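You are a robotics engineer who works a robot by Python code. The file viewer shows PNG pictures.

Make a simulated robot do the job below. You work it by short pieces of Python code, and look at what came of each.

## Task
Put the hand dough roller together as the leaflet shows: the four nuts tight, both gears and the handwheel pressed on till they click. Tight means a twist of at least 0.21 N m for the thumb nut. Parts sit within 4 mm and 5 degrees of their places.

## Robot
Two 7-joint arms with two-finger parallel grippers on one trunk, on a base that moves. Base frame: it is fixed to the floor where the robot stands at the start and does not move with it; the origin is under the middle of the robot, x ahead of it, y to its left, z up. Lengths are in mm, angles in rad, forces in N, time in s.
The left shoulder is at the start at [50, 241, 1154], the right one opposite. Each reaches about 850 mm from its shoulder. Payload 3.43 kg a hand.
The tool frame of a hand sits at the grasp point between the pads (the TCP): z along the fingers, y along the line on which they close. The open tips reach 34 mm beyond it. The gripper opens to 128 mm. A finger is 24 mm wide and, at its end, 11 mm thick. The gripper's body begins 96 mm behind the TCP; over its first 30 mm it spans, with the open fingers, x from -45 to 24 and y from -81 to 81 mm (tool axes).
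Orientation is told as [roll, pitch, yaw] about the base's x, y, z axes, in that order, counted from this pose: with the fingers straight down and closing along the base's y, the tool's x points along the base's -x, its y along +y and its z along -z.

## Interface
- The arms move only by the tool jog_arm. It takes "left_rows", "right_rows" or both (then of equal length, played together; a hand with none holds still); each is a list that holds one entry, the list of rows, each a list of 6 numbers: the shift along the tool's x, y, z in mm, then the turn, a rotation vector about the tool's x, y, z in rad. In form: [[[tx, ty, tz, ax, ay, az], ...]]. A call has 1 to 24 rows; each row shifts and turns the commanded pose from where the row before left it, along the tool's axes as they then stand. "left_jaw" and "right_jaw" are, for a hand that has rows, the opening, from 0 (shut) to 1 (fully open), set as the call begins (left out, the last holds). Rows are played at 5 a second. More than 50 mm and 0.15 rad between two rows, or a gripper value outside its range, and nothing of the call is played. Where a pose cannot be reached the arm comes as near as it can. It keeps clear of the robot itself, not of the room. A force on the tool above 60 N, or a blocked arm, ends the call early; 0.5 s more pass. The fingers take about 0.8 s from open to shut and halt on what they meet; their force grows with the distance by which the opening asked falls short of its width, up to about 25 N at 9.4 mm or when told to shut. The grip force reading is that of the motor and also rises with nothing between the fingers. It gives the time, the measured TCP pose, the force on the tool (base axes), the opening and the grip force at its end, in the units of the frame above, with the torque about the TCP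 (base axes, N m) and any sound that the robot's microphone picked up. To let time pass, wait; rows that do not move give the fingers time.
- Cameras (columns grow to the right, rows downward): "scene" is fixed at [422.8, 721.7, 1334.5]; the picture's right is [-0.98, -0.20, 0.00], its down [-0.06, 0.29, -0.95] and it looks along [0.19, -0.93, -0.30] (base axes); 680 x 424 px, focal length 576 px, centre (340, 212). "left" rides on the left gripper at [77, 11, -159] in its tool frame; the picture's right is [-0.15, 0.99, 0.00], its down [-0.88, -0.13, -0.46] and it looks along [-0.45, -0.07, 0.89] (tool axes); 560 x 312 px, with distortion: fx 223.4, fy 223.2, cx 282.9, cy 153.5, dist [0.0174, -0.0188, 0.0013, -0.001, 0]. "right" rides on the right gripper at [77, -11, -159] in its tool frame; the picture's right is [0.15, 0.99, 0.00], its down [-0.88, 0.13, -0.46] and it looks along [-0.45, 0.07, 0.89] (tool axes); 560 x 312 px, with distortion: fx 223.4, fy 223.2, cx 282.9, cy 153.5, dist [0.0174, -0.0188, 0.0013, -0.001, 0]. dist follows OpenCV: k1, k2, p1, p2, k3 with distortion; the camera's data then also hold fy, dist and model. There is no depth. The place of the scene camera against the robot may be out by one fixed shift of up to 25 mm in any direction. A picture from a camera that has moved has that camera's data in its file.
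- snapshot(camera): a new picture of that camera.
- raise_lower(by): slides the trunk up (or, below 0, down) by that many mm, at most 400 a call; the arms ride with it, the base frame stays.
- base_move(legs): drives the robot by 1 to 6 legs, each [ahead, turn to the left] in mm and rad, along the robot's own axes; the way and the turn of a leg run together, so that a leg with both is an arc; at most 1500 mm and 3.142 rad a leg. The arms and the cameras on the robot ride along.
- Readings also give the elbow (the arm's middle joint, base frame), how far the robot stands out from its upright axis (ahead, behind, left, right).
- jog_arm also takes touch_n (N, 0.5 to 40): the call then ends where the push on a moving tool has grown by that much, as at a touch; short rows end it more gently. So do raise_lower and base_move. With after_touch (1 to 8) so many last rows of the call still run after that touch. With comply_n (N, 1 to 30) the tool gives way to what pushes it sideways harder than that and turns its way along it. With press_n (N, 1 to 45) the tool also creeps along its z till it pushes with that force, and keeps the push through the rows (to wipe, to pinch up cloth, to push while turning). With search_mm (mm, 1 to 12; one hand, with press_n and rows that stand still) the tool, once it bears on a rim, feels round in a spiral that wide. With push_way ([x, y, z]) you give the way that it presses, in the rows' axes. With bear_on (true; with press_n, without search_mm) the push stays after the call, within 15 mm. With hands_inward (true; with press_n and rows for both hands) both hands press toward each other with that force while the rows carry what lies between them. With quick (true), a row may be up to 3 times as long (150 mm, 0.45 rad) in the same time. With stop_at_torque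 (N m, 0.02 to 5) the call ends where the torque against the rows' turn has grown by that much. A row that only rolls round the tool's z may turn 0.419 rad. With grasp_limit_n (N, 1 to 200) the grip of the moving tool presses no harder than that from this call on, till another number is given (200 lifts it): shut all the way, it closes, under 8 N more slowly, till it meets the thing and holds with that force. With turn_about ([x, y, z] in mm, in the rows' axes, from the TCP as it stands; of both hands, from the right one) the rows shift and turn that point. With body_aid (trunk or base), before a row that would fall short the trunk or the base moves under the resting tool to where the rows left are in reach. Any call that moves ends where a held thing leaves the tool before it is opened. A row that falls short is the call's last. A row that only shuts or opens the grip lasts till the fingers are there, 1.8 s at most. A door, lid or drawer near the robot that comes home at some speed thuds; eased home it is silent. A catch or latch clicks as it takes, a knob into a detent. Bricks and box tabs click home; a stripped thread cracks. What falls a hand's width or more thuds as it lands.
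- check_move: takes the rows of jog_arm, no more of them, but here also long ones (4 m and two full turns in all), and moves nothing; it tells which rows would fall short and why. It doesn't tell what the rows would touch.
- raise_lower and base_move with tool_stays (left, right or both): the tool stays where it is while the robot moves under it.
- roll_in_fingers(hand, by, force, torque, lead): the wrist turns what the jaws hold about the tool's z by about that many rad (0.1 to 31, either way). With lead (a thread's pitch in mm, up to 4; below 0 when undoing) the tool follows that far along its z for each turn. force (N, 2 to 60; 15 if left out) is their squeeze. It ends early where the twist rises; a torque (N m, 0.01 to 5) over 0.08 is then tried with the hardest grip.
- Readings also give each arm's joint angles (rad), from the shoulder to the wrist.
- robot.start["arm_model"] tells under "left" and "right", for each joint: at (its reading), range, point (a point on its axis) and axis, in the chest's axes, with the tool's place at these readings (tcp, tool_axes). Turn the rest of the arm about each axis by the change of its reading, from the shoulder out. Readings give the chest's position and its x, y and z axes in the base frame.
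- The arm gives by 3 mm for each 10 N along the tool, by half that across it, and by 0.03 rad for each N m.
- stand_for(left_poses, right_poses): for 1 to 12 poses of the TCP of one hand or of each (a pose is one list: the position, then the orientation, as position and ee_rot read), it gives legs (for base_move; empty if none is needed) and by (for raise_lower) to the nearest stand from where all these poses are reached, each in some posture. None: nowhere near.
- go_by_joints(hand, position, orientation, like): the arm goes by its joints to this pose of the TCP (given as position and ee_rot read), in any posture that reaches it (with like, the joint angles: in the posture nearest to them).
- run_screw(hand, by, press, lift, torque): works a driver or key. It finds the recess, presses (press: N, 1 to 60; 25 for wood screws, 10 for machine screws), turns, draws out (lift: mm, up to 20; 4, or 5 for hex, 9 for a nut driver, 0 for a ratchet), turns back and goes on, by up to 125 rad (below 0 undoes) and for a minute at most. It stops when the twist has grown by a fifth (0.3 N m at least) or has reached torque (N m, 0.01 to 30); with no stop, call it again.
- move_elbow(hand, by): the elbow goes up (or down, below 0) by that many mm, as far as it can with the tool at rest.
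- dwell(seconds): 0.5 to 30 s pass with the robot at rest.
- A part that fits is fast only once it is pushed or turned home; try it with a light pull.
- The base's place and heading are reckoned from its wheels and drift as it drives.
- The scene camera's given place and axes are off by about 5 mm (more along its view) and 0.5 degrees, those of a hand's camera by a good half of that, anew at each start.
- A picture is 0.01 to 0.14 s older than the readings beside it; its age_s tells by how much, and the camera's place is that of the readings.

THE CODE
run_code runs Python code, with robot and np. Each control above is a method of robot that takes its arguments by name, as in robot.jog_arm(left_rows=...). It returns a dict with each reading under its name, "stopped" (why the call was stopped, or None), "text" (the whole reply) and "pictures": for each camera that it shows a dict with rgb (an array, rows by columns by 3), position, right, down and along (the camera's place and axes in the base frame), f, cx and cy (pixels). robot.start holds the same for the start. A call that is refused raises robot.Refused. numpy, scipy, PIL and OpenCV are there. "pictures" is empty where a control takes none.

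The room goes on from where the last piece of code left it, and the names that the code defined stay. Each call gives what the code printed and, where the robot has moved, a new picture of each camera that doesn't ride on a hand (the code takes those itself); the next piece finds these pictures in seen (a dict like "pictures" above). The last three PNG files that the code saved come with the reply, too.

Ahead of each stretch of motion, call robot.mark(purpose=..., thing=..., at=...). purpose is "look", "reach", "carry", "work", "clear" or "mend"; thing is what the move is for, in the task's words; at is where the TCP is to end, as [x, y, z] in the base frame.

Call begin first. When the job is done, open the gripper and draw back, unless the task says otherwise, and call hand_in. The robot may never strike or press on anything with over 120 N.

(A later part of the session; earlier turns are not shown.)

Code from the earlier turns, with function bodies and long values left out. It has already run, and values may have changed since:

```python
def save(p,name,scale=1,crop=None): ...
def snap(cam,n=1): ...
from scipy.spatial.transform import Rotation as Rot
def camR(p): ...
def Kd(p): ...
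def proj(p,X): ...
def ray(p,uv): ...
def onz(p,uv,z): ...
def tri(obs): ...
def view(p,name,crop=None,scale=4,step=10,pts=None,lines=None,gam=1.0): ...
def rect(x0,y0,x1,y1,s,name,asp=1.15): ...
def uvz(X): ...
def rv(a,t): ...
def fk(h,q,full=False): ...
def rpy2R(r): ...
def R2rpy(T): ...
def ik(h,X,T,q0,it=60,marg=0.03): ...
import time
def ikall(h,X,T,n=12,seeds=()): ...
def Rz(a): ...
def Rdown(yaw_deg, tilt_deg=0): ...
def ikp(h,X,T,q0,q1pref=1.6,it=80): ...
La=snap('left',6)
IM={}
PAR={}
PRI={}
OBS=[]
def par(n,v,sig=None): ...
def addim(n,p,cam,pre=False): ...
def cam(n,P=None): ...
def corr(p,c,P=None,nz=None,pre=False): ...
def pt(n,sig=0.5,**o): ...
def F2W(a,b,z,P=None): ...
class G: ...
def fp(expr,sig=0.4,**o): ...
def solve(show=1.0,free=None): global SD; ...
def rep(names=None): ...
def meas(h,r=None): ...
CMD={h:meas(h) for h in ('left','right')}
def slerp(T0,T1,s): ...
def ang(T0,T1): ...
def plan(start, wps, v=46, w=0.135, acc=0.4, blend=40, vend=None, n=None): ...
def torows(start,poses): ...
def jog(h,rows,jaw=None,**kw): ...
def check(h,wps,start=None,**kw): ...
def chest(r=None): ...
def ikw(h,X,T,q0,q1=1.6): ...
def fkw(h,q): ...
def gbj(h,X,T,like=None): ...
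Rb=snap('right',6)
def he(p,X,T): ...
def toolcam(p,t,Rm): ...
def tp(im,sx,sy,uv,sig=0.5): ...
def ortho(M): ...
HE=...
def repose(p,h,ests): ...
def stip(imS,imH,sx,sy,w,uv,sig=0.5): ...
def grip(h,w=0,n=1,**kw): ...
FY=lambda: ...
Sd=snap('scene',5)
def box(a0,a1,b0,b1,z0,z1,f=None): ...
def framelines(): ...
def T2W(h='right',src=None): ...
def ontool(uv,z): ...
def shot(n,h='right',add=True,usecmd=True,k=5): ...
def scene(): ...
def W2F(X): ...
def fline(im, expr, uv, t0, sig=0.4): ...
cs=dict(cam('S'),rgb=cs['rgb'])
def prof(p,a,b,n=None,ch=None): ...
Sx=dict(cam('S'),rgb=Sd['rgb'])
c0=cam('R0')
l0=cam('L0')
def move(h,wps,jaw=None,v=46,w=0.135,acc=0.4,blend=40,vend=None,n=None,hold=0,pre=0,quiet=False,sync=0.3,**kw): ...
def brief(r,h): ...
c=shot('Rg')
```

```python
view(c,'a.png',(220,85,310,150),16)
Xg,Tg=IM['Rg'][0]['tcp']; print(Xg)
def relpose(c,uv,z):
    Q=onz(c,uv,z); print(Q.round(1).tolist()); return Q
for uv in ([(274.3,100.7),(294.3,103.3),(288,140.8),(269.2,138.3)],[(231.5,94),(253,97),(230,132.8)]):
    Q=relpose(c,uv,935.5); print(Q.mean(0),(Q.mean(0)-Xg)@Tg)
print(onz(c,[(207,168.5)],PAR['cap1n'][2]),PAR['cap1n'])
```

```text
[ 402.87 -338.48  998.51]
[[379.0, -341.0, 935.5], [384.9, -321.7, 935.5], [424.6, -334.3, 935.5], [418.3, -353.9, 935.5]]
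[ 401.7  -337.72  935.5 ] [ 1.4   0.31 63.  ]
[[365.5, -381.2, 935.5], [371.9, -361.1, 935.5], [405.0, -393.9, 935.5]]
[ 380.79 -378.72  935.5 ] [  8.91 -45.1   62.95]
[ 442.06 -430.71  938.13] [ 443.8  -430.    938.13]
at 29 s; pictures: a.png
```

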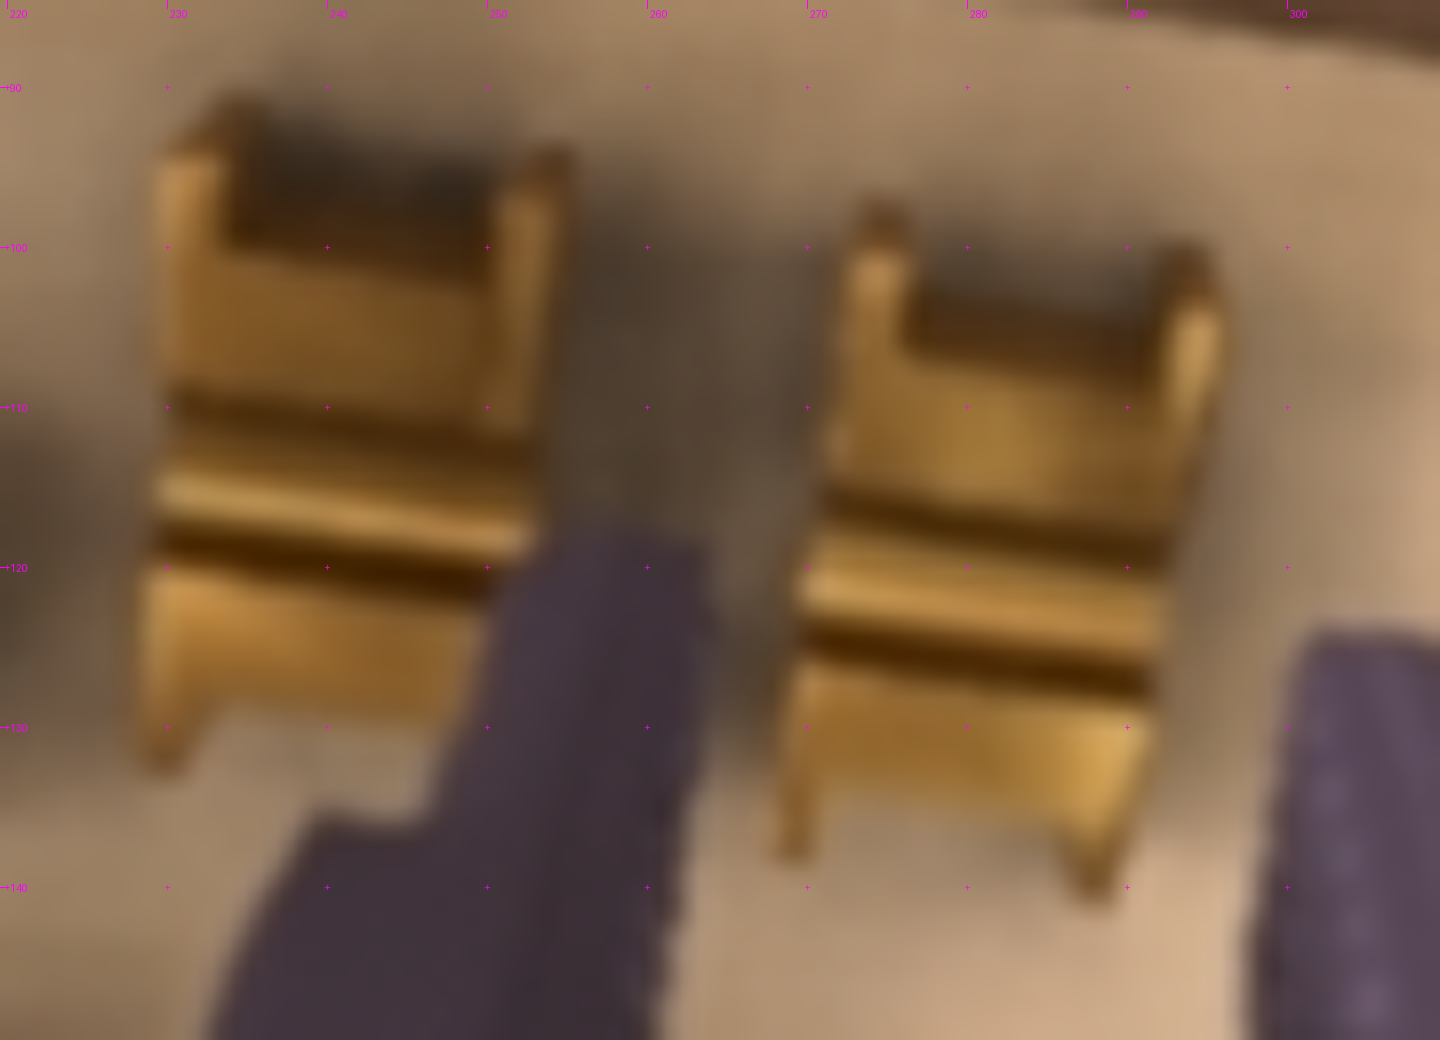

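```python
def tcp(n): 
    X,T=IM[n][0]['tcp']; nz=PAR.get('n_'+n,np.zeros(6)); return X+nz[:3],Rot.from_rotvec(nz[3:]).as_matrix()@T
def adj(n,X,T,h='right'):
    # the command that brings the tool, as estimated at picture n, to X,T
    Xe,Te=tcp(n); return CMD[h][0]+(np.array(X,float)-Xe), T@Te.T@CMD[h][1]
tg=adj('Rg',[401.7,-337.7,954.5],Rdown(-17.9))
robot.mark(purpose='reach',thing='brass bearing block',at=tg[0].tolist())
r=move('right',[tg],v=18)
c1=shot('Rh',add=False)
r=grip('right',0)
c=shot('Ri',add=False); view(c1,'a.png',(235,90,325,180),10); view(c,'b.png',(235,90,325,180),10); view(scene(),'c.png',(440,220,510,280),14)
```

```text
t=30.2 right pos [ 401.3 -337.7  956.1] F-frame [-151.68 -517.36  956.1 ] rpy [  0.23  -0.06 -18.05] err [-0.26 -1.12  0.74] [ 0.25 -0.16  0.08]
   F [-1.   0.  -0.5] M [-0.01  0.02  0.  ] w 32.2 g 0.0 q [ 1.53  2.22 -1.63  2.23  1.54 -1.49  0.44] elbow z 1217.6 chest z 1211.1
Rh pic-cmd [ 0.49 -2.3   0.47] [0.14 0.02 0.19] read-cmd [-0.19 -0.78  0.51]
t=30.9 right pos [ 401.3 -337.8  956. ] F-frame [-151.65 -517.45  956.  ] rpy [  0.23  -0.06 -18.05] err [-0.19 -0.88  0.41] [ 0.17 -0.11  0.06]
   F [-0.7 -0.2  0.2] M [ 0.01 -0.06  0.03] w 23.4 g 24.5 q [ 1.53  2.22 -1.63  2.23  1.54 -1.49  0.44] elbow z 1217.3 chest z 1211.0
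Ri pic-cmd [ 0.41 -2.37  0.28] [0.12 0.01 0.19] read-cmd [-0.19 -0.88  0.41]
at 31 s; pictures: scene, a.png, b.png, c.png
```

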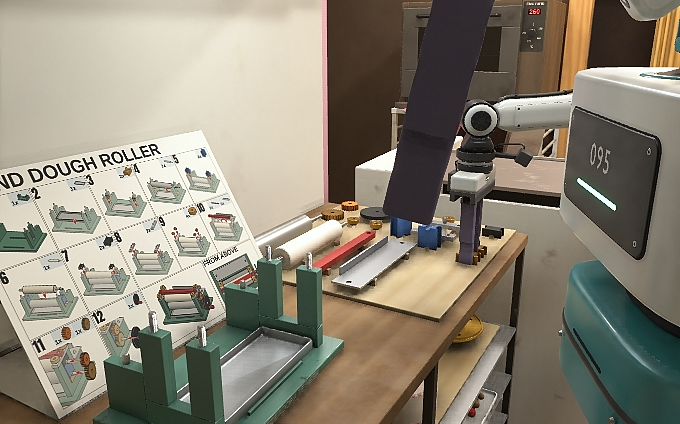

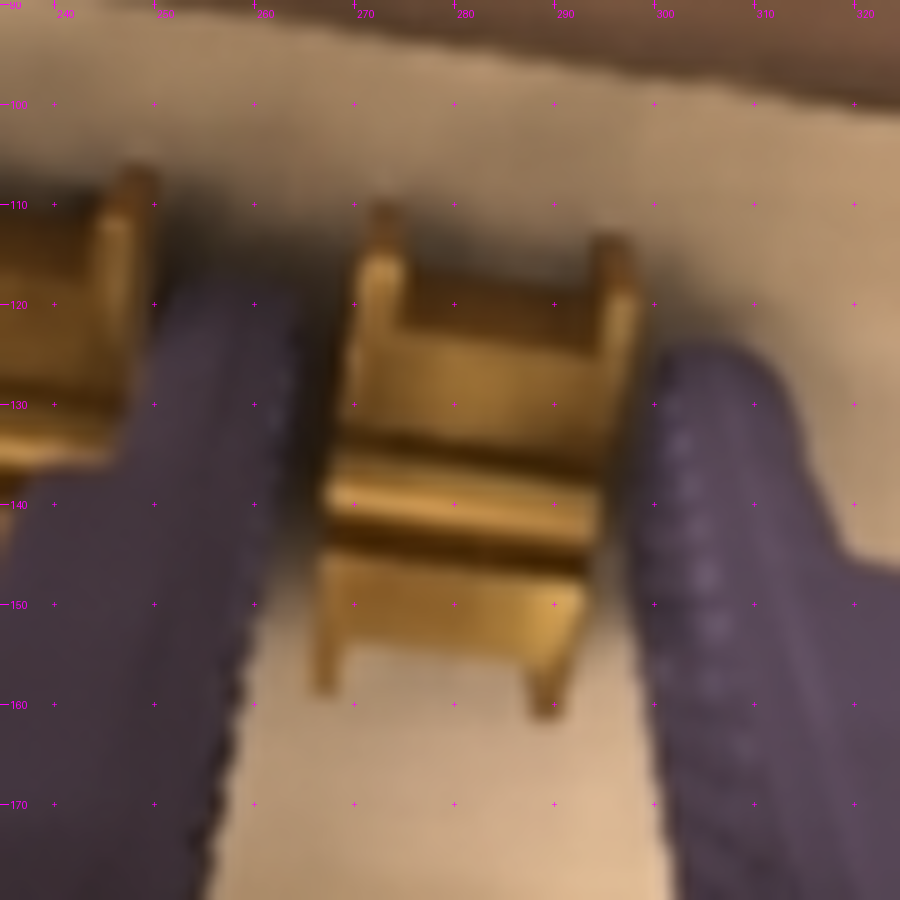

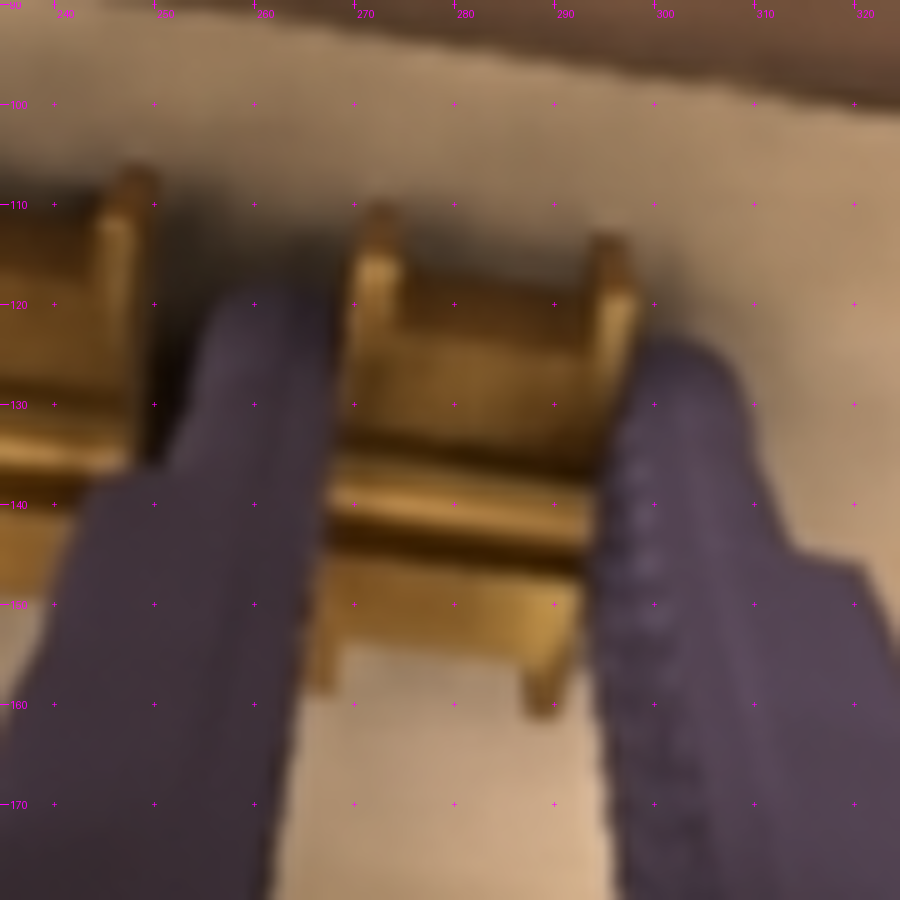

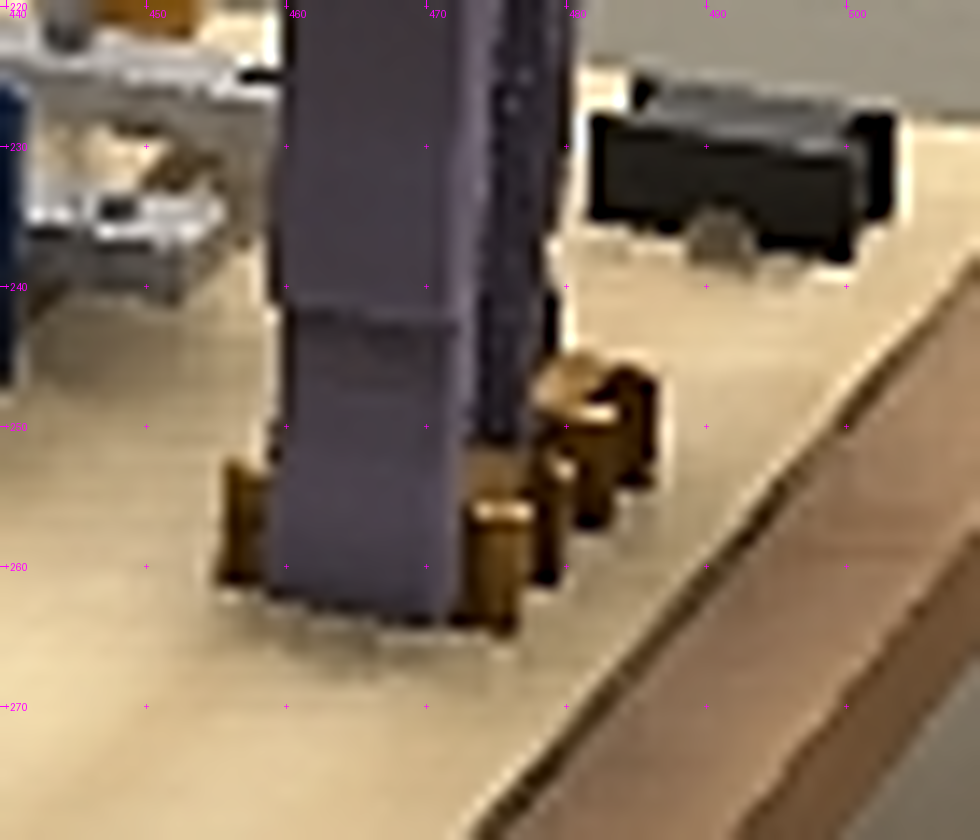

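```python
ct=cam('TR')
def inhand(uv,z):
    Q=np.atleast_2d(onz(cam('TR'),uv,z)); print('in hand',Q.round(1).tolist(),'mean',Q.mean(0)); return Q
Q=inhand([(272.3,115.5),(296.3,118.8),(288.8,161.5),(266.6,159.3)],20)
g=G(PAR); Wv=g['W']; print(Wv,g['zs'],g['zp'],g['zst'],g['sa'],g['st'],g['T'])
Tb=Rdown(FY())
def toslot(b,z,off=(0,0),zc=1108):
    X0=CMD['right'][0]; Xt=F2W(0,b,z)-Tb@np.array([off[0],off[1],0])
    return [([X0[0],X0[1],X0[2]+70],CMD['right'][1],45),(F2W(-60,-190,zc),Tb,70),([Xt[0],Xt[1],zc],Tb,22),(Xt,Tb)]
wps=toslot(Wv,1078,Q.mean(0)); check('right',wps)
robot.mark(purpose='carry',thing='brass bearing block',at=F2W(0,Wv,991).tolist())
r=move('right',wps)
c=shot('Rj'); cs=scene()
view(c,'a.png',(230,60,330,200),9); view(c,'b.png',(230,60,330,200),9,lines=framelines()); view(cs,'c.png',(120,270,240,370),10)
```

```text
in hand [[20.3, -9.9, 20.0], [20.3, 10.3, 20.0], [-21.1, 10.4, 20.0], [-21.6, -10.1, 20.0]] mean [-0.54  0.14 20.  ]
110.13353841273923 952.9530660137738 1035.2663870180725 1056.561308240775 32.07486546073653 16.106621882671153 7.23772290309492
19 rows: every row is in reach
t=35.1 right pos [ 707.7  229.5 1076. ] F-frame [   1.65  108.81 1076.  ] rpy [  0.11   0.17 -14.67] err [ 1.82 -1.69 -2.  ] [ 0.15  0.14 -0.05]
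   F [-1.  -0.1 -0.8] M [0. 0. 0.] w 23.6 g 25.2 q [ 1.75 -0.02 -1.51  0.88  1.68 -1.73  1.3 ] elbow z 1264.4 chest z 1207.7
Rj pic-cmd [ 0.64 -1.16  0.1 ] [-0.08 -0.   -0.02] read-cmd [0. 0. 0.]
at 35 s; pictures: scene, a.png, b.png, c.png
```

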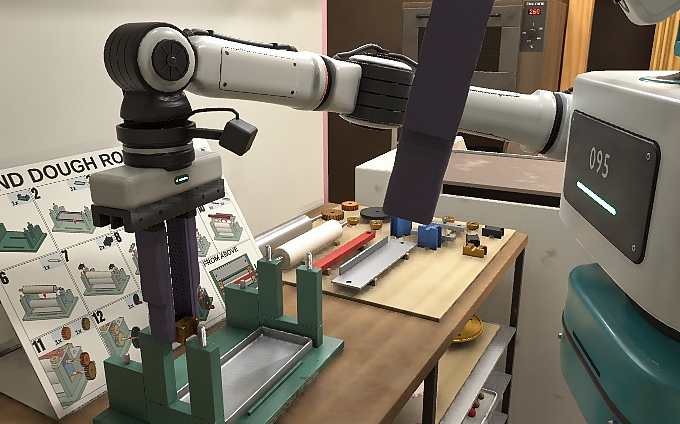

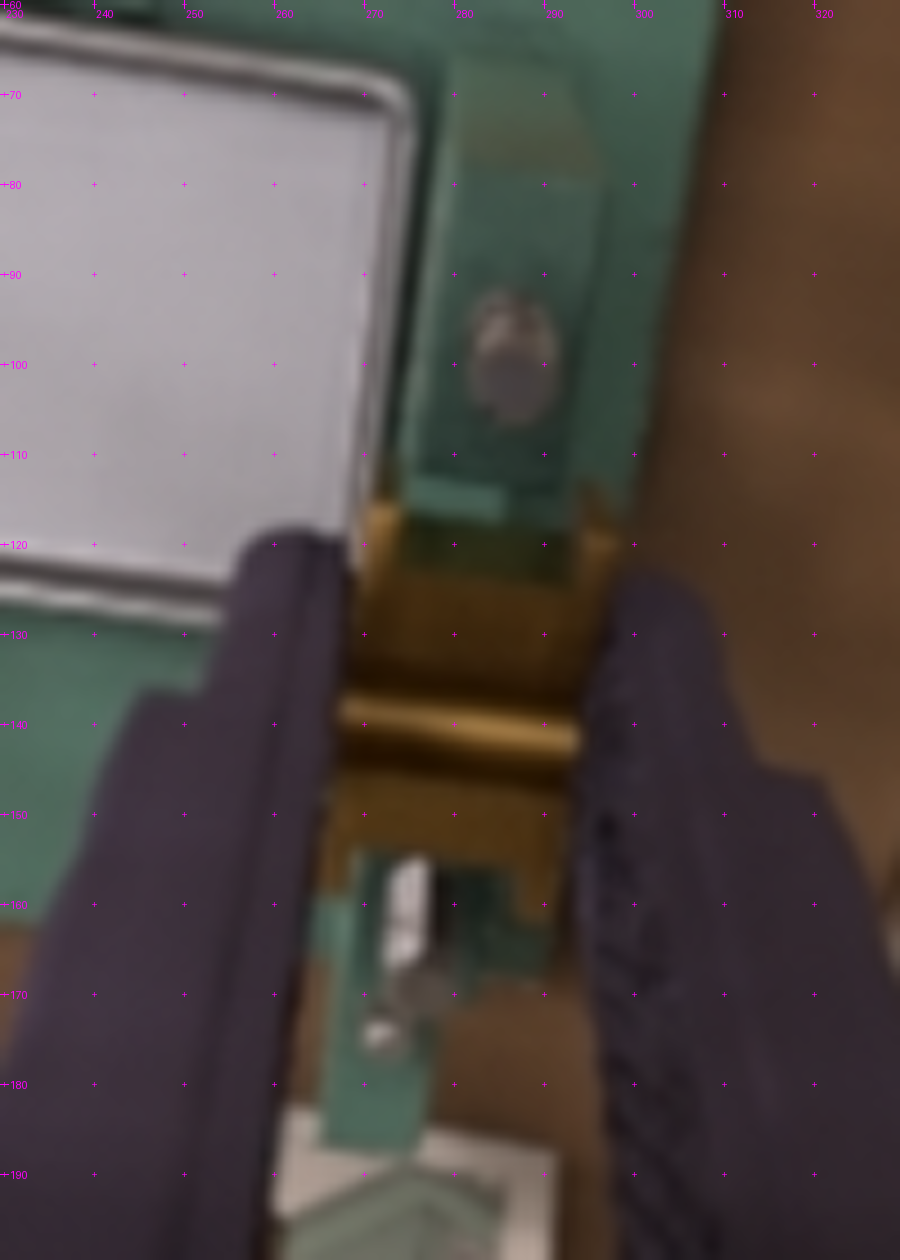

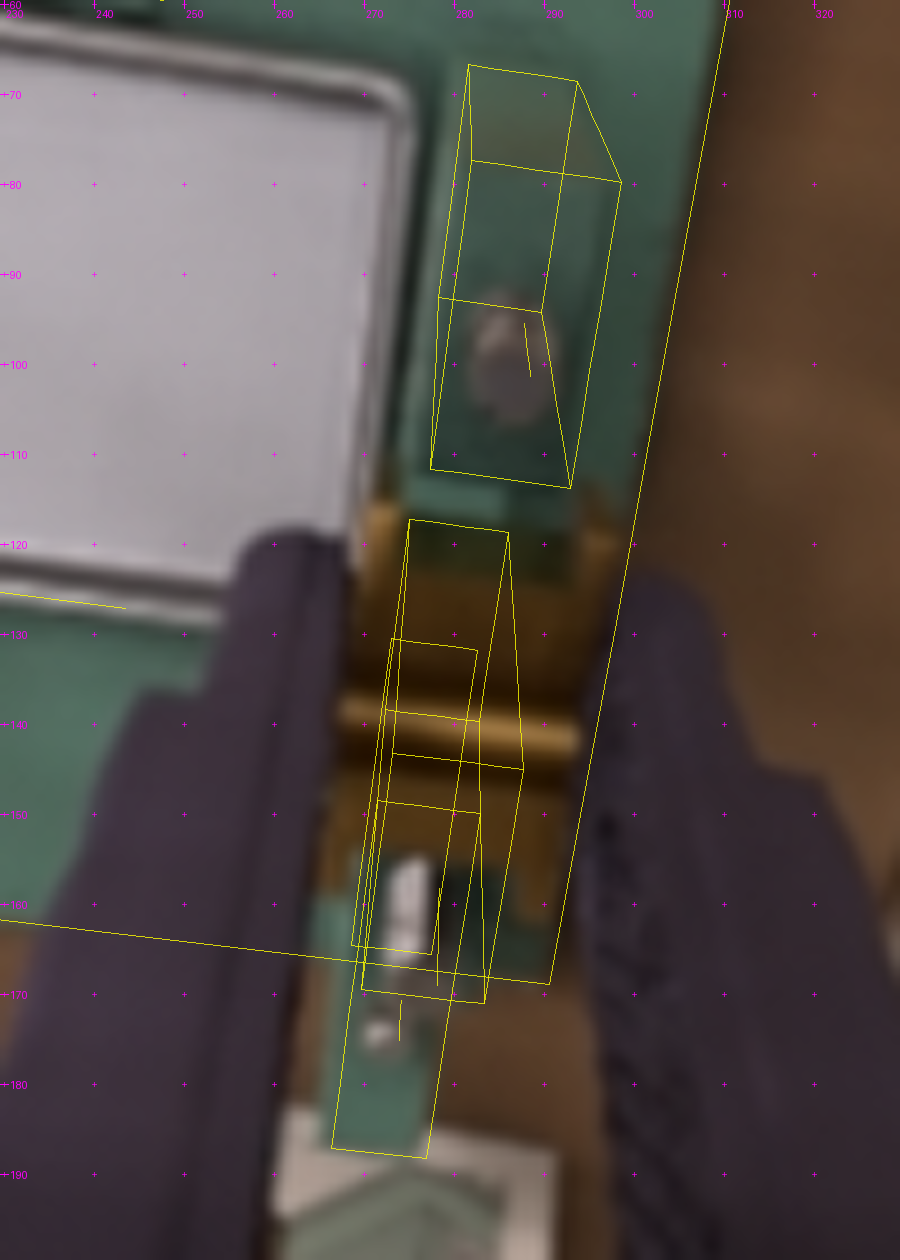

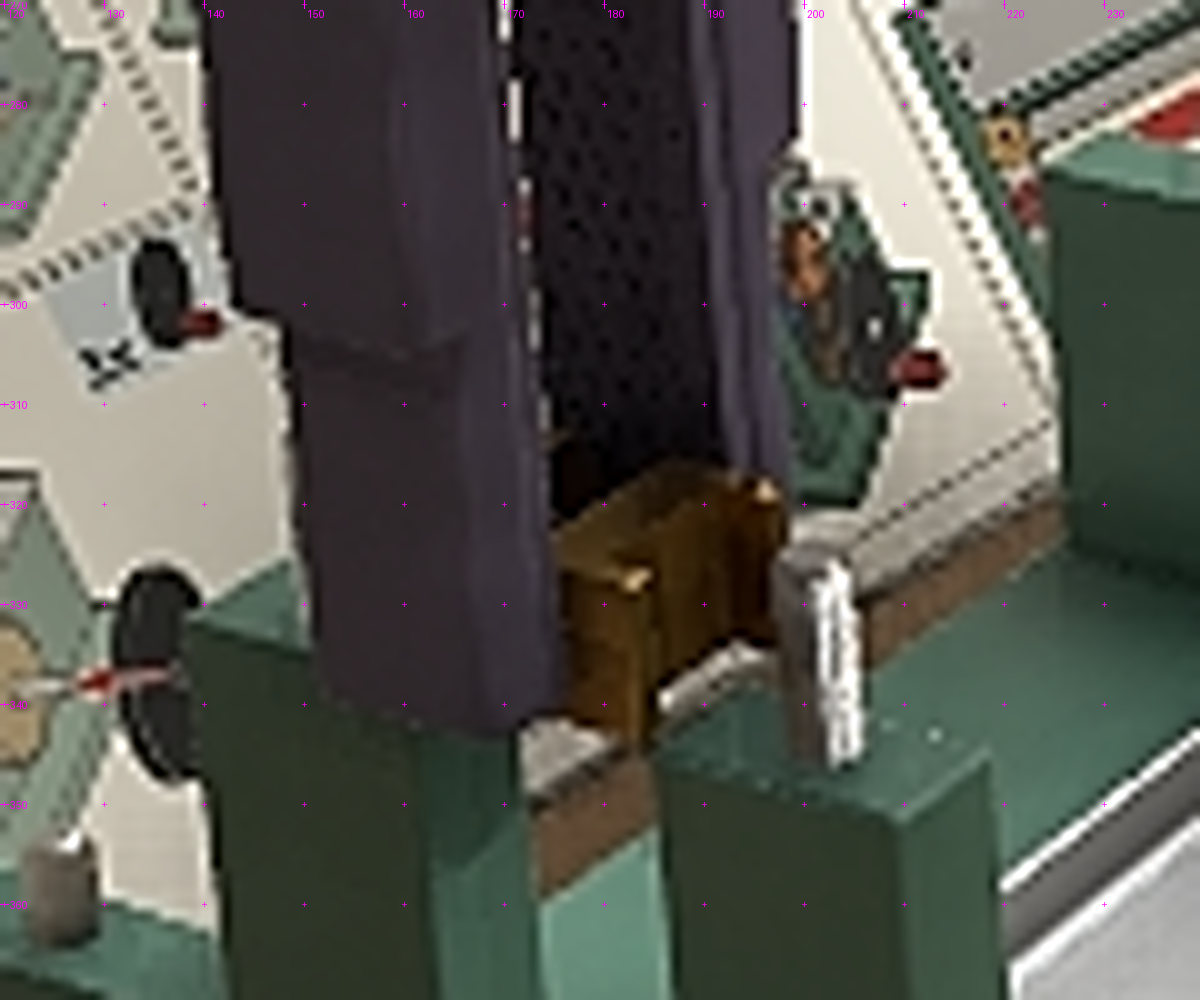

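```python
def loose(n,s=1.0,a=0.002): PRI['n_'+n]=(np.zeros(6),np.array([s]*3+[a]*3))
for n in ('Rb','Rc','Rd','Re','Rf','Rg','Rj','Ra','La','R0','L0'): loose(n,0.8,0.0015)
fp('-P,W-T,zp',0.5,Rj=(280.2,77.3)); fp('-P,W+T,zp',0.5,Rj=(297,79.7)); fp('-st,W-T,zp',0.5,Rj=(275.7,112.2)); fp('-sa,W,zst',0.4,Rj=(287,102.3)); fp('sa,W,zst',0.5,Rj=(276.8,169.8))
fp('aR,W-T,zrw',0.5,Rj=(265.2,186.8)); fp('aR,W+T,zrw',0.5,Rj=(276,187.8)); fp('ap,W,zpin',0.6,Rj=(272.4,175)); fp('a1,Bh,zb',0.5,Rj=(289.8,168.5))
pt('cap1n',0.4,Rg=(207.2,168.5))
def held(imS,imH,xyz,uv,sig=0.5):
    Xb,Tb_=IM[imH][0]['tcp']; v=np.array(xyz,float)
    f=(lambda P:Xb+P['n_'+imH][:3]+Rot.from_rotvec(P['n_'+imH][3:]).as_matrix()@Tb_@v); f.name='held'+imH; OBS.append((imS,f,np.array(uv,float),sig))
t0=time.time(); solve(show=1.2); print(time.time()-t0); rep(['c_scene','c_right','fx','fy','fphi','zb','zp','zst','W','sa','ap']); print(PAR['n_Rj'])
X,T=tcp('Rj'); print(W2F(X),np.degrees(R2rpy(T)),FY())
cs=dict(cam('S'),rgb=cs['rgb']); tw=T2W(src=(X,T))
def blocklines(tw,x0,z0,z1,y0=0):
    Ls=[]
    for s in (-1,1): Ls+=box(x0-20.8,x0+20.8,y0+s*8.5,y0+s*11.7,z0,z1,tw)
    return Ls
view(cs,'c.png',(150,300,225,360),16,lines=blocklines(tw,-0.5,20,38))
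```

```text
res L0 trayNL [-0.23  1.4 ]
  res S tipS [-55.17   1.63]
rms 2.66609211659094
3.43314528465271
c_scene [-14.8832, -1.8782, 12.6131, 0.0036, 0.0026, 0.0004] +- [1.4283, 1.3578, 1.6609, 0.0014, 0.0017, 0.0015]
c_right [-0.6512, 1.464, -0.0554, -0.0033, 0.0027, 0.0078] +- [0.5121, 0.5287, 0.7988, 0.002, 0.0019, 0.0017]
fx [678.76] +- [0.45]
fy [124.24] +- [0.47]
fphi [-0.2564] +- [0.0017]
zb [923.09] +- [0.83]
zp [1034.87] +- [0.72]
zst [1056.32] +- [0.78]
W [109.88] +- [0.25]
sa [31.94] +- [0.25]
ap [78.06] +- [0.52]
[-0.08  0.74 -0.02  0.   -0.    0.  ]
[   1.35  109.54 1076.01] [  0.11   0.12 -14.67] -14.689419000452274
at 35 s; pictures: c.png
```

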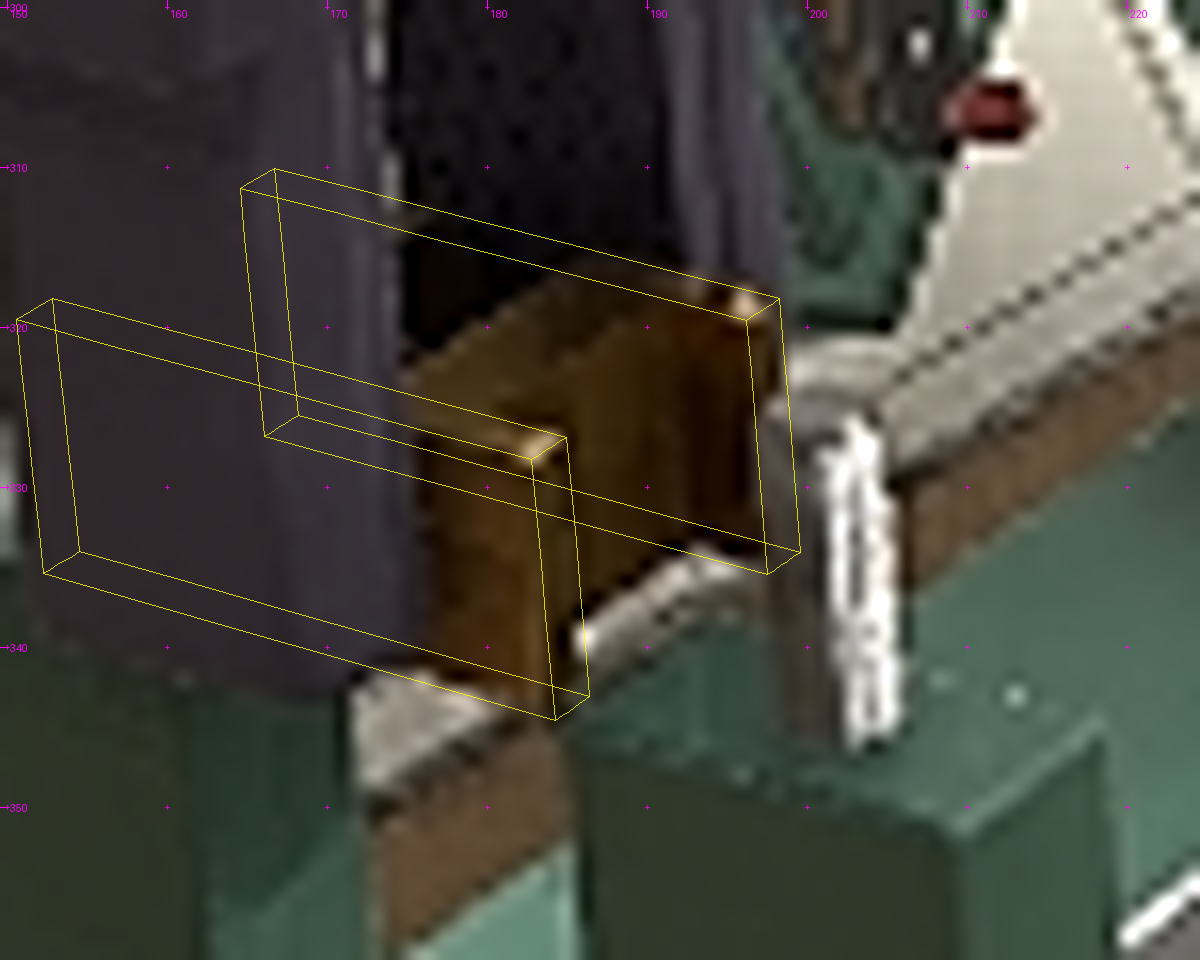

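```python
OBS[:]=[o for o in OBS if isinstance(o[1],str) or o[1].name!='tipS']; stip('S','Rb',-1,1,127.8,(469.3,234.3),0.6)
solve(show=1.5); X,T=tcp('Rj'); print(W2F(X))
g=G(PAR)
def place(n,a,b,z,off=(0,0),T=None):
    T=Rdown(FY()) if T is None else T
    return adj(n,F2W(a,b,z)-T@np.array([off[0],off[1],0]),T)
t1=place('Rj',0,g['W'],1075,(-0.5,0.1)); t2=place('Rj',0,g['W'],985,(-0.5,0.1))
r=move('right',[(*t1,1),t2],v=5.5,acc=0.5,touch_n=8)
c=shot('Rk',add=False); cs=scene(); view(c,'a.png',(230,60,330,200),7); view(cs,'c.png',(120,310,240,424),9)
```

```text
rms 0.2933355391533277
[   1.48  109.63 1076.02]
t=39.7 right pos [706.6 230.3 992. ] F-frame [  0.16 109.71 992.  ] rpy [ -0.34  -0.23 -14.61] err [0.75 0.05 0.  ] [-0.41 -0.19  0.07]
   F [-0.1 -0.5 -0.3] M [0. 0. 0.] w 23.6 g 24.7 q [ 1.61  0.   -1.58  0.97  1.6  -1.59  1.34] elbow z 1222.9 chest z 1208.5
   >> stopped in row 19 (right hand): the force on the tool changed by as much as was asked; the commanded pose now lies on the row's line, as far along as the tool got
Rk pic-cmd [ 0.89 -1.79 -0.13] [-0.36 -0.2   0.17] read-cmd [0.75 0.05 0.  ]
at 40 s; pictures: scene, a.png, c.png
```

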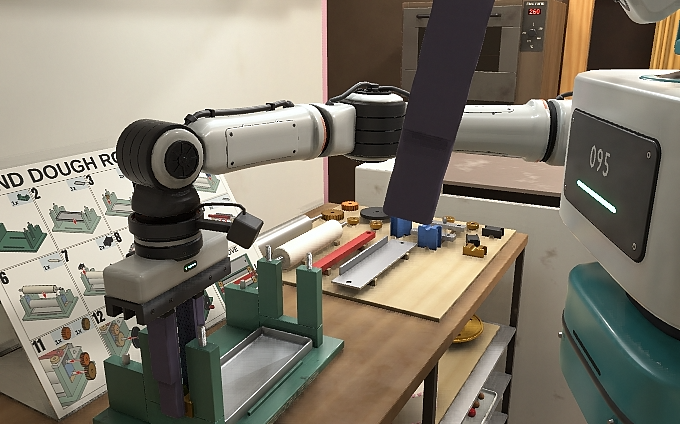

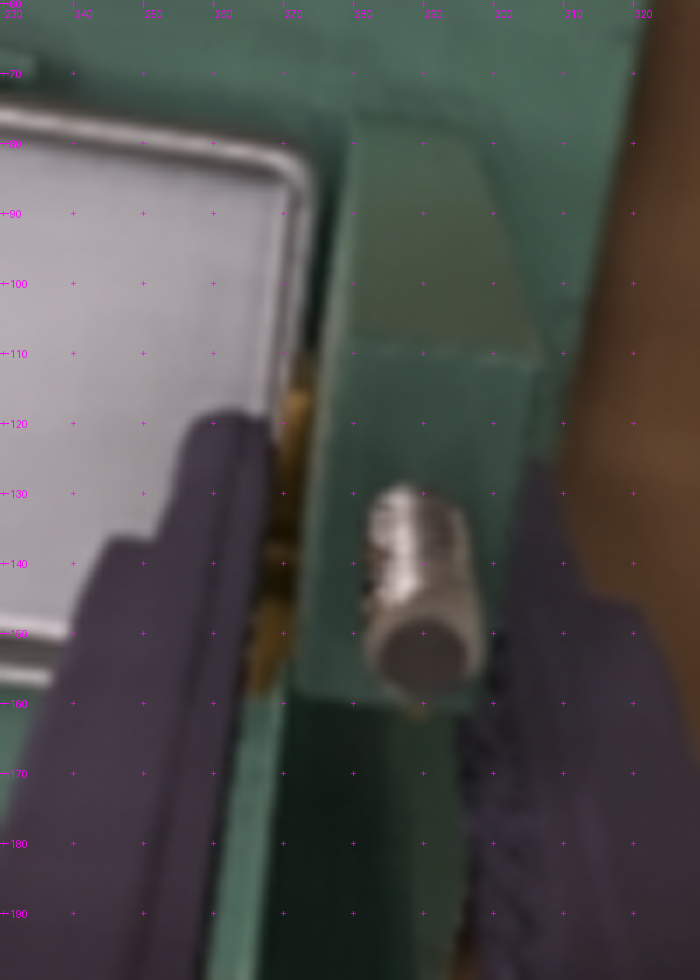

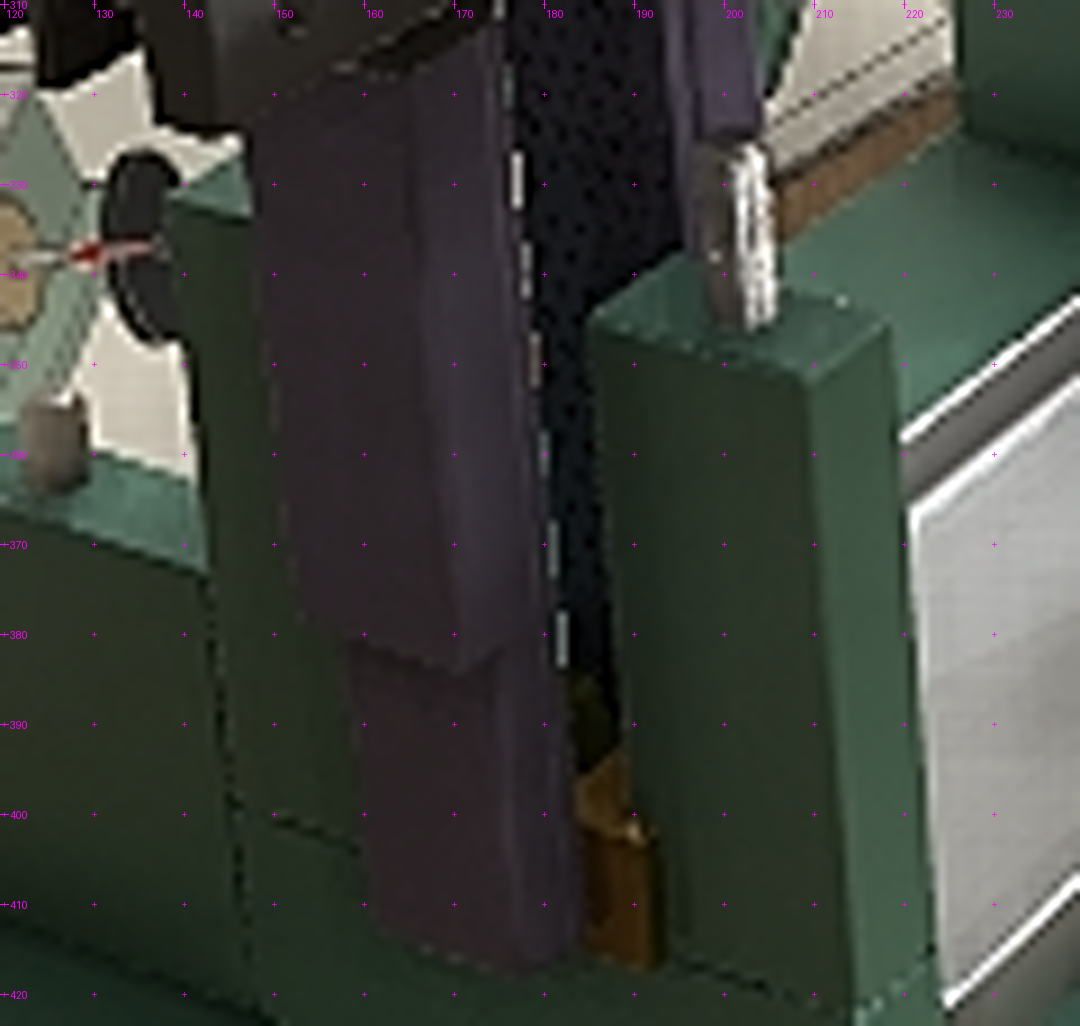

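```python
def fromframe(X,T,zc=1105,mid=None):
    X0,T0=CMD['right']; X=np.array(X,float)
    wps=[([X0[0],X0[1],max(zc,X0[2]+15)],T0,28)]
    if W2F(X0)[1]>-60: wps.append((F2W(-45,-150,zc),slerp(T0,T,0.4),70))
    wps+=[([X[0],X[1],X[2]+45],T,40),(X,T)]
    return wps
wps=fromframe([388.5,-377.5,985],Rdown(-17.8)); print(len(plan(CMD['right'],wps,v=49)))
robot.mark(purpose='clear',thing='brass bearing block',at=[706,230,1105])
r=move('right',[([CMD['right'][0][0],CMD['right'][0][1],1060],CMD['right'][1])],jaw=32,pre=2,vend=0.9,quiet=True)
robot.mark(purpose='reach',thing='second brass bearing block',at=[388.5,-377.5,955])
r=move('right',fromframe([388.5,-377.5,985],Rdown(-17.8)),v=49)
c=shot('Rl',add=False); view(c,'a.png',(230,85,330,175),11); view(scene(),'c.png',(120,310,240,424),9)
```

```text
19
t=45.5 right pos [ 387.3 -378.6  983.5] F-frame [-154.43 -560.22  983.5 ] rpy [  0.23  -0.11 -17.82] err [-1.2 -1.1 -1.5] [ 0.18 -0.18 -0.02]
   F [0.5 0.1 0.9] M [ 0.   -0.01 -0.03] w 31.9 g 0.0 q [ 1.51  2.27 -1.5   2.12  1.62 -1.57  0.28] elbow z 1216.8 chest z 1206.8
Rl pic-cmd [ 0.25 -2.67 -0.48] [ 0.23 -0.05 -0.04] read-cmd [-0.84 -0.77 -1.05]
at 45 s; pictures: scene, a.png, c.png
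```

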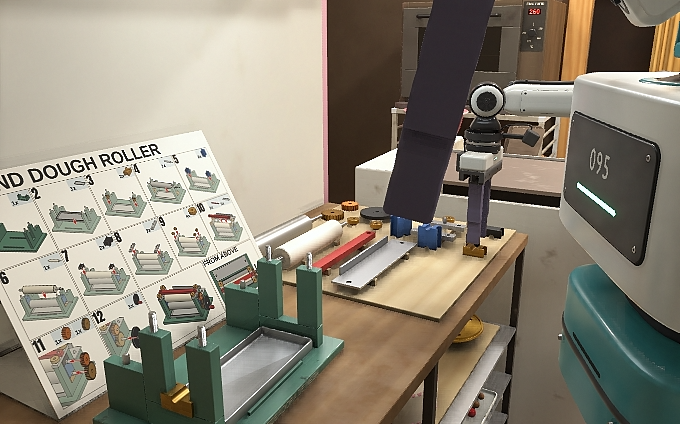

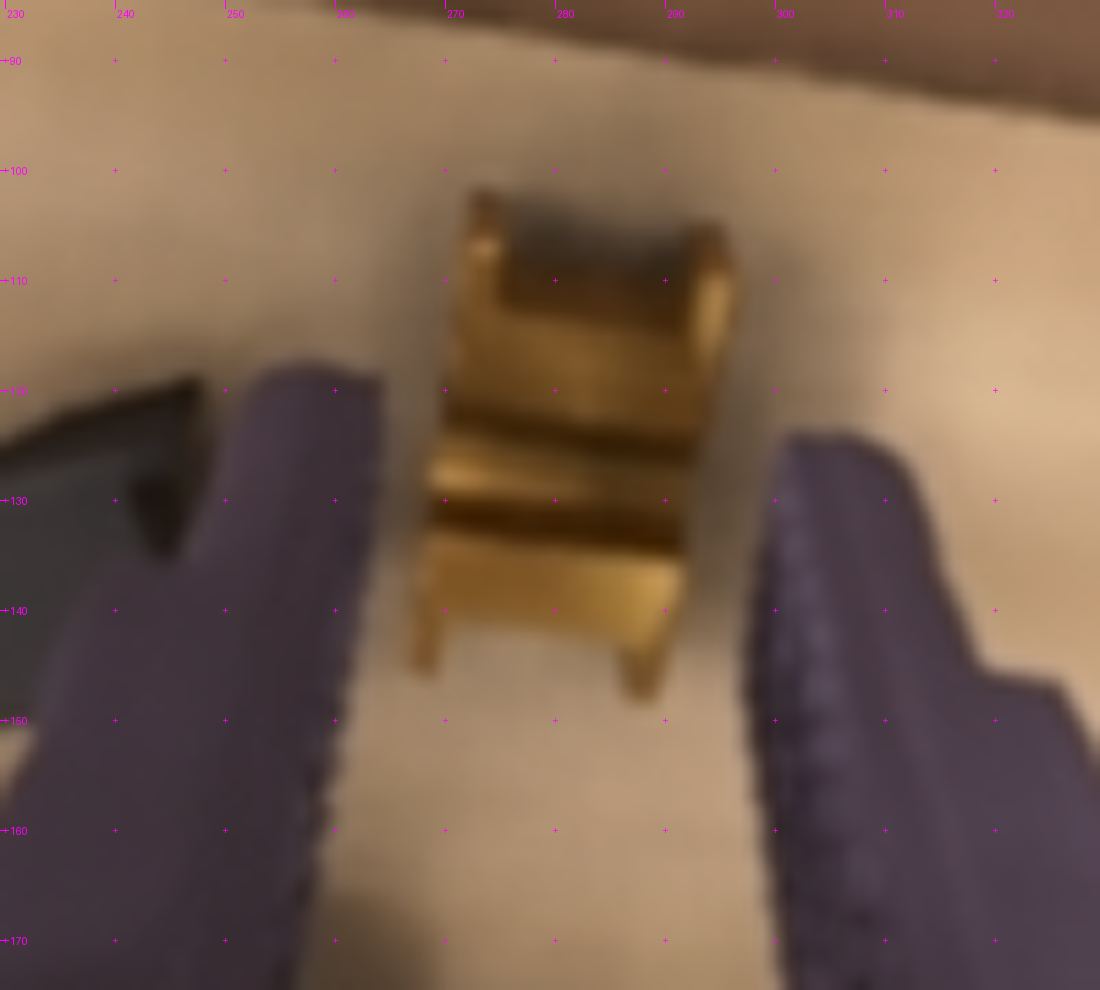

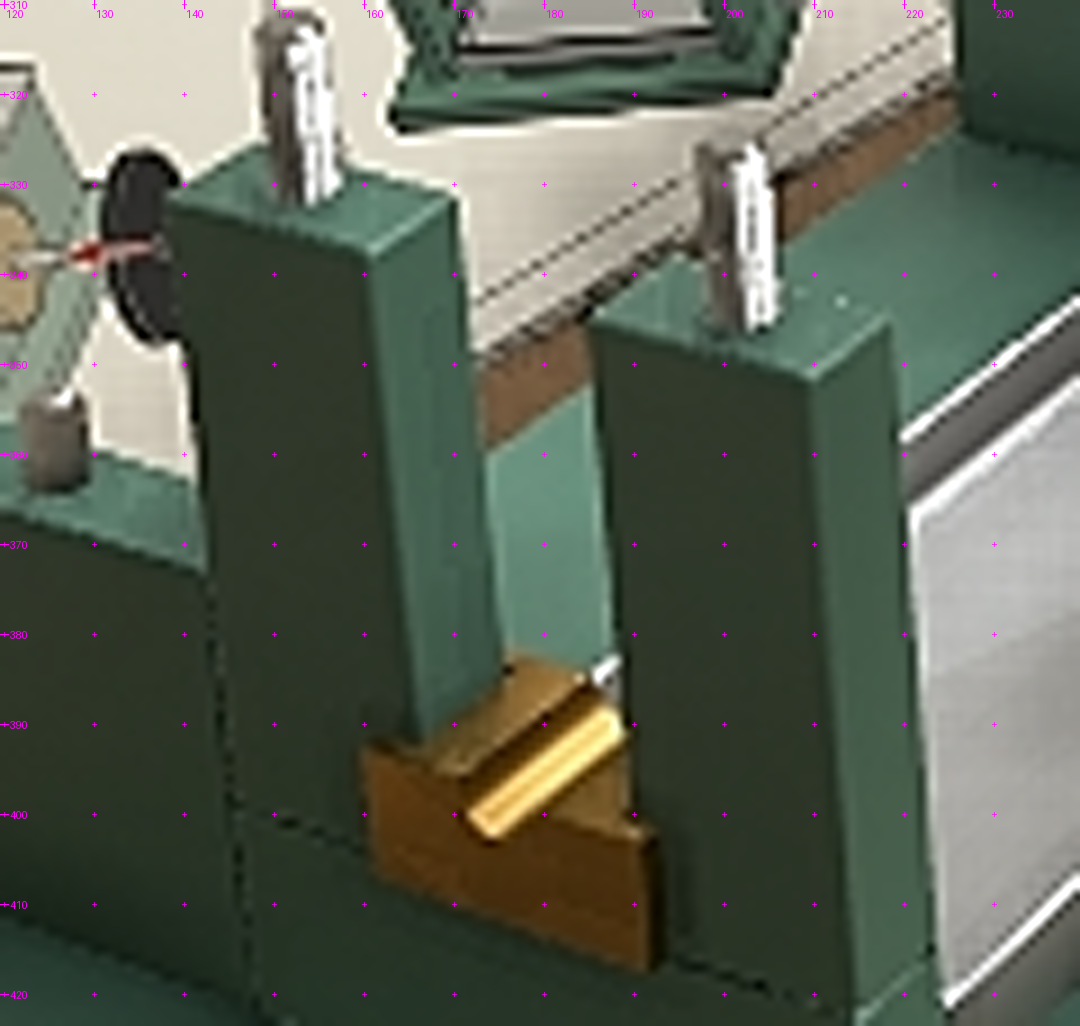

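```python
new={'right':np.array([77.2,-11,-158.7]),'left':np.array([77.2,11,-158.7])}
for n,(p,h,pre) in list(IM.items()):
    if 'tcp' in p and n not in ('TR','TL'):
        k=2 if n in ('L0','La','R0','Ra','Rb','Rf') else 3
        X,T=p['tcp']; X-=T@(new[h]-HE[h][0])/k; p['position']=X+T@new[h]
for h in new: HE[h]=(new[h],HE[h][1])
IM['TR']=(toolcam(Rb,*HE['right']),'right',False); IM['TL']=(toolcam(La,*HE['left']),'left',False)
solve(show=1.5); rep(['c_scene','c_right','fx','fy','fphi','zb','zs','zp','zst','W','sa','ap','boardNL'])
c=cam('Rl'); X,T=tcp('Rl')
Q=relpose(c,[(273.6,106.2),(294.7,109),(287.9,148.2),(268,146)],935.5); print(Q.mean(0),(Q.mean(0)-X)@T)
d=(Q[2]+Q[3]-Q[0]-Q[1]); print(np.degrees(np.arctan2(d[1],d[0])))
print(inhand([(272.3,115.5),(296.3,118.8),(288.8,161.5),(266.6,159.3)],20))
```

```text
rms 0.29207525673231205
c_scene [-14.079, -1.9654, 11.7376, 0.0038, 0.0026, 0.0004] +- [1.4079, 1.3379, 1.5601, 0.0014, 0.0017, 0.0015]
c_right [0.8076, -0.2246, -0.7553, -0.0039, 0.0024, 0.008] +- [0.5041, 0.5257, 0.7674, 0.002, 0.0019, 0.0017]
fx [678.12] +- [0.44]
fy [124.13] +- [0.43]
fphi [-0.2564] +- [0.0016]
zb [923.11] +- [0.82]
zs [952.75] +- [0.74]
zp [1035.01] +- [0.7]
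zst [1056.48] +- [0.76]
W [110.01] +- [0.24]
sa [31.97] +- [0.24]
ap [78.14] +- [0.52]
boardNL [447.18 -95.17 917.2 ] +- [0.63 0.69 1.01]
[[365.2, -381.3, 935.5], [371.3, -362.1, 935.5], [411.1, -375.1, 935.5], [405.1, -394.8, 935.5]]
[ 388.18 -378.34  935.5 ] [-0.59  0.11 48.34]
-18.40668509334403
in hand [[20.3, -9.9, 20.0], [20.2, 10.3, 20.0], [-21.2, 10.3, 20.0], [-21.7, -10.2, 20.0]] mean [-0.61  0.1  20.  ]
[[ 20.25  -9.94  20.  ]
 [ 20.19  10.27  20.  ]
 [-21.2   10.28  20.  ]
 [-21.69 -10.2   20.  ]]
at 45 s; pictures: none, as the robot has not moved
```

```python
tg=adj('Rl',[388.2,-378.3,955],Rdown(-18.2))
r=move('right',[tg],v=15,quiet=True); r=grip('right',0)
c=shot('Rm',add=False); view(c,'a.png',(245,100,315,170),12)
g=G(PAR); Tb=Rdown(FY())
def toslot(b,z,off=(0,0),zc=1108,T=None,a=0):
    T=Rdown(FY()) if T is None else T
    X0,T0=CMD['right']; Xt=F2W(a,b,z)-T@np.array([off[0],off[1],0])
    wps=[([X0[0],X0[1],X0[2]+70],T0,45)]
    wps.append((F2W(-45,-200,zc),T,60))
    return wps+[([Xt[0],Xt[1],zc],T,22),(Xt,T)]
robot.mark(purpose='carry',thing='second brass bearing block',at=F2W(0,-g['W'],991).tolist())
r=move('right',toslot(-g['W'],1079),v=49)
c=shot('Rn'); loose('Rn',1.0); cs=scene()
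view(c,'b.png',(230,60,330,200),9); view(cs,'c.png',(245,215,335,290),13)
```

```text
t=47.6 right pos [ 389.3 -377.1  955.5] F-frame [-152.28 -558.09  955.5 ] rpy [ -0.17  -0.17 -17.88] err [ 0.29  0.4  -0.18] [-0.06 -0.1   0.18]
   F [-0.4  0.1 -0.7] M [0.   0.04 0.01] w 23.7 g 24.8 q [ 1.5   2.26 -1.59  2.12  1.56 -1.48  0.29] elbow z 1221.0 chest z 1206.9
Rm pic-cmd [0.25 0.69 1.19] [-0.14  0.01  0.28] read-cmd [ 0.29  0.4  -0.18]
t=50.9 right pos [ 650.1   17.6 1079.9] F-frame [  -0.09 -110.16 1079.9 ] rpy [ -0.23   0.11 -14.9 ] err [-0.13 -0.12  0.9 ] [-0.19  0.17 -0.21]
   F [ 0.   0.6 -0.7] M [ 0.01 -0.02 -0.01] w 23.7 g 25.2 q [ 1.76  0.72 -1.49  1.7   1.74 -1.76  1.38] elbow z 1259.0 chest z 1208.3
Rn pic-cmd [-1.35  0.58  0.81] [-0.1  -0.02 -0.13] read-cmd [-0.09 -0.08  0.63]
at 51 s; pictures: scene, a.png, b.png, c.png
```

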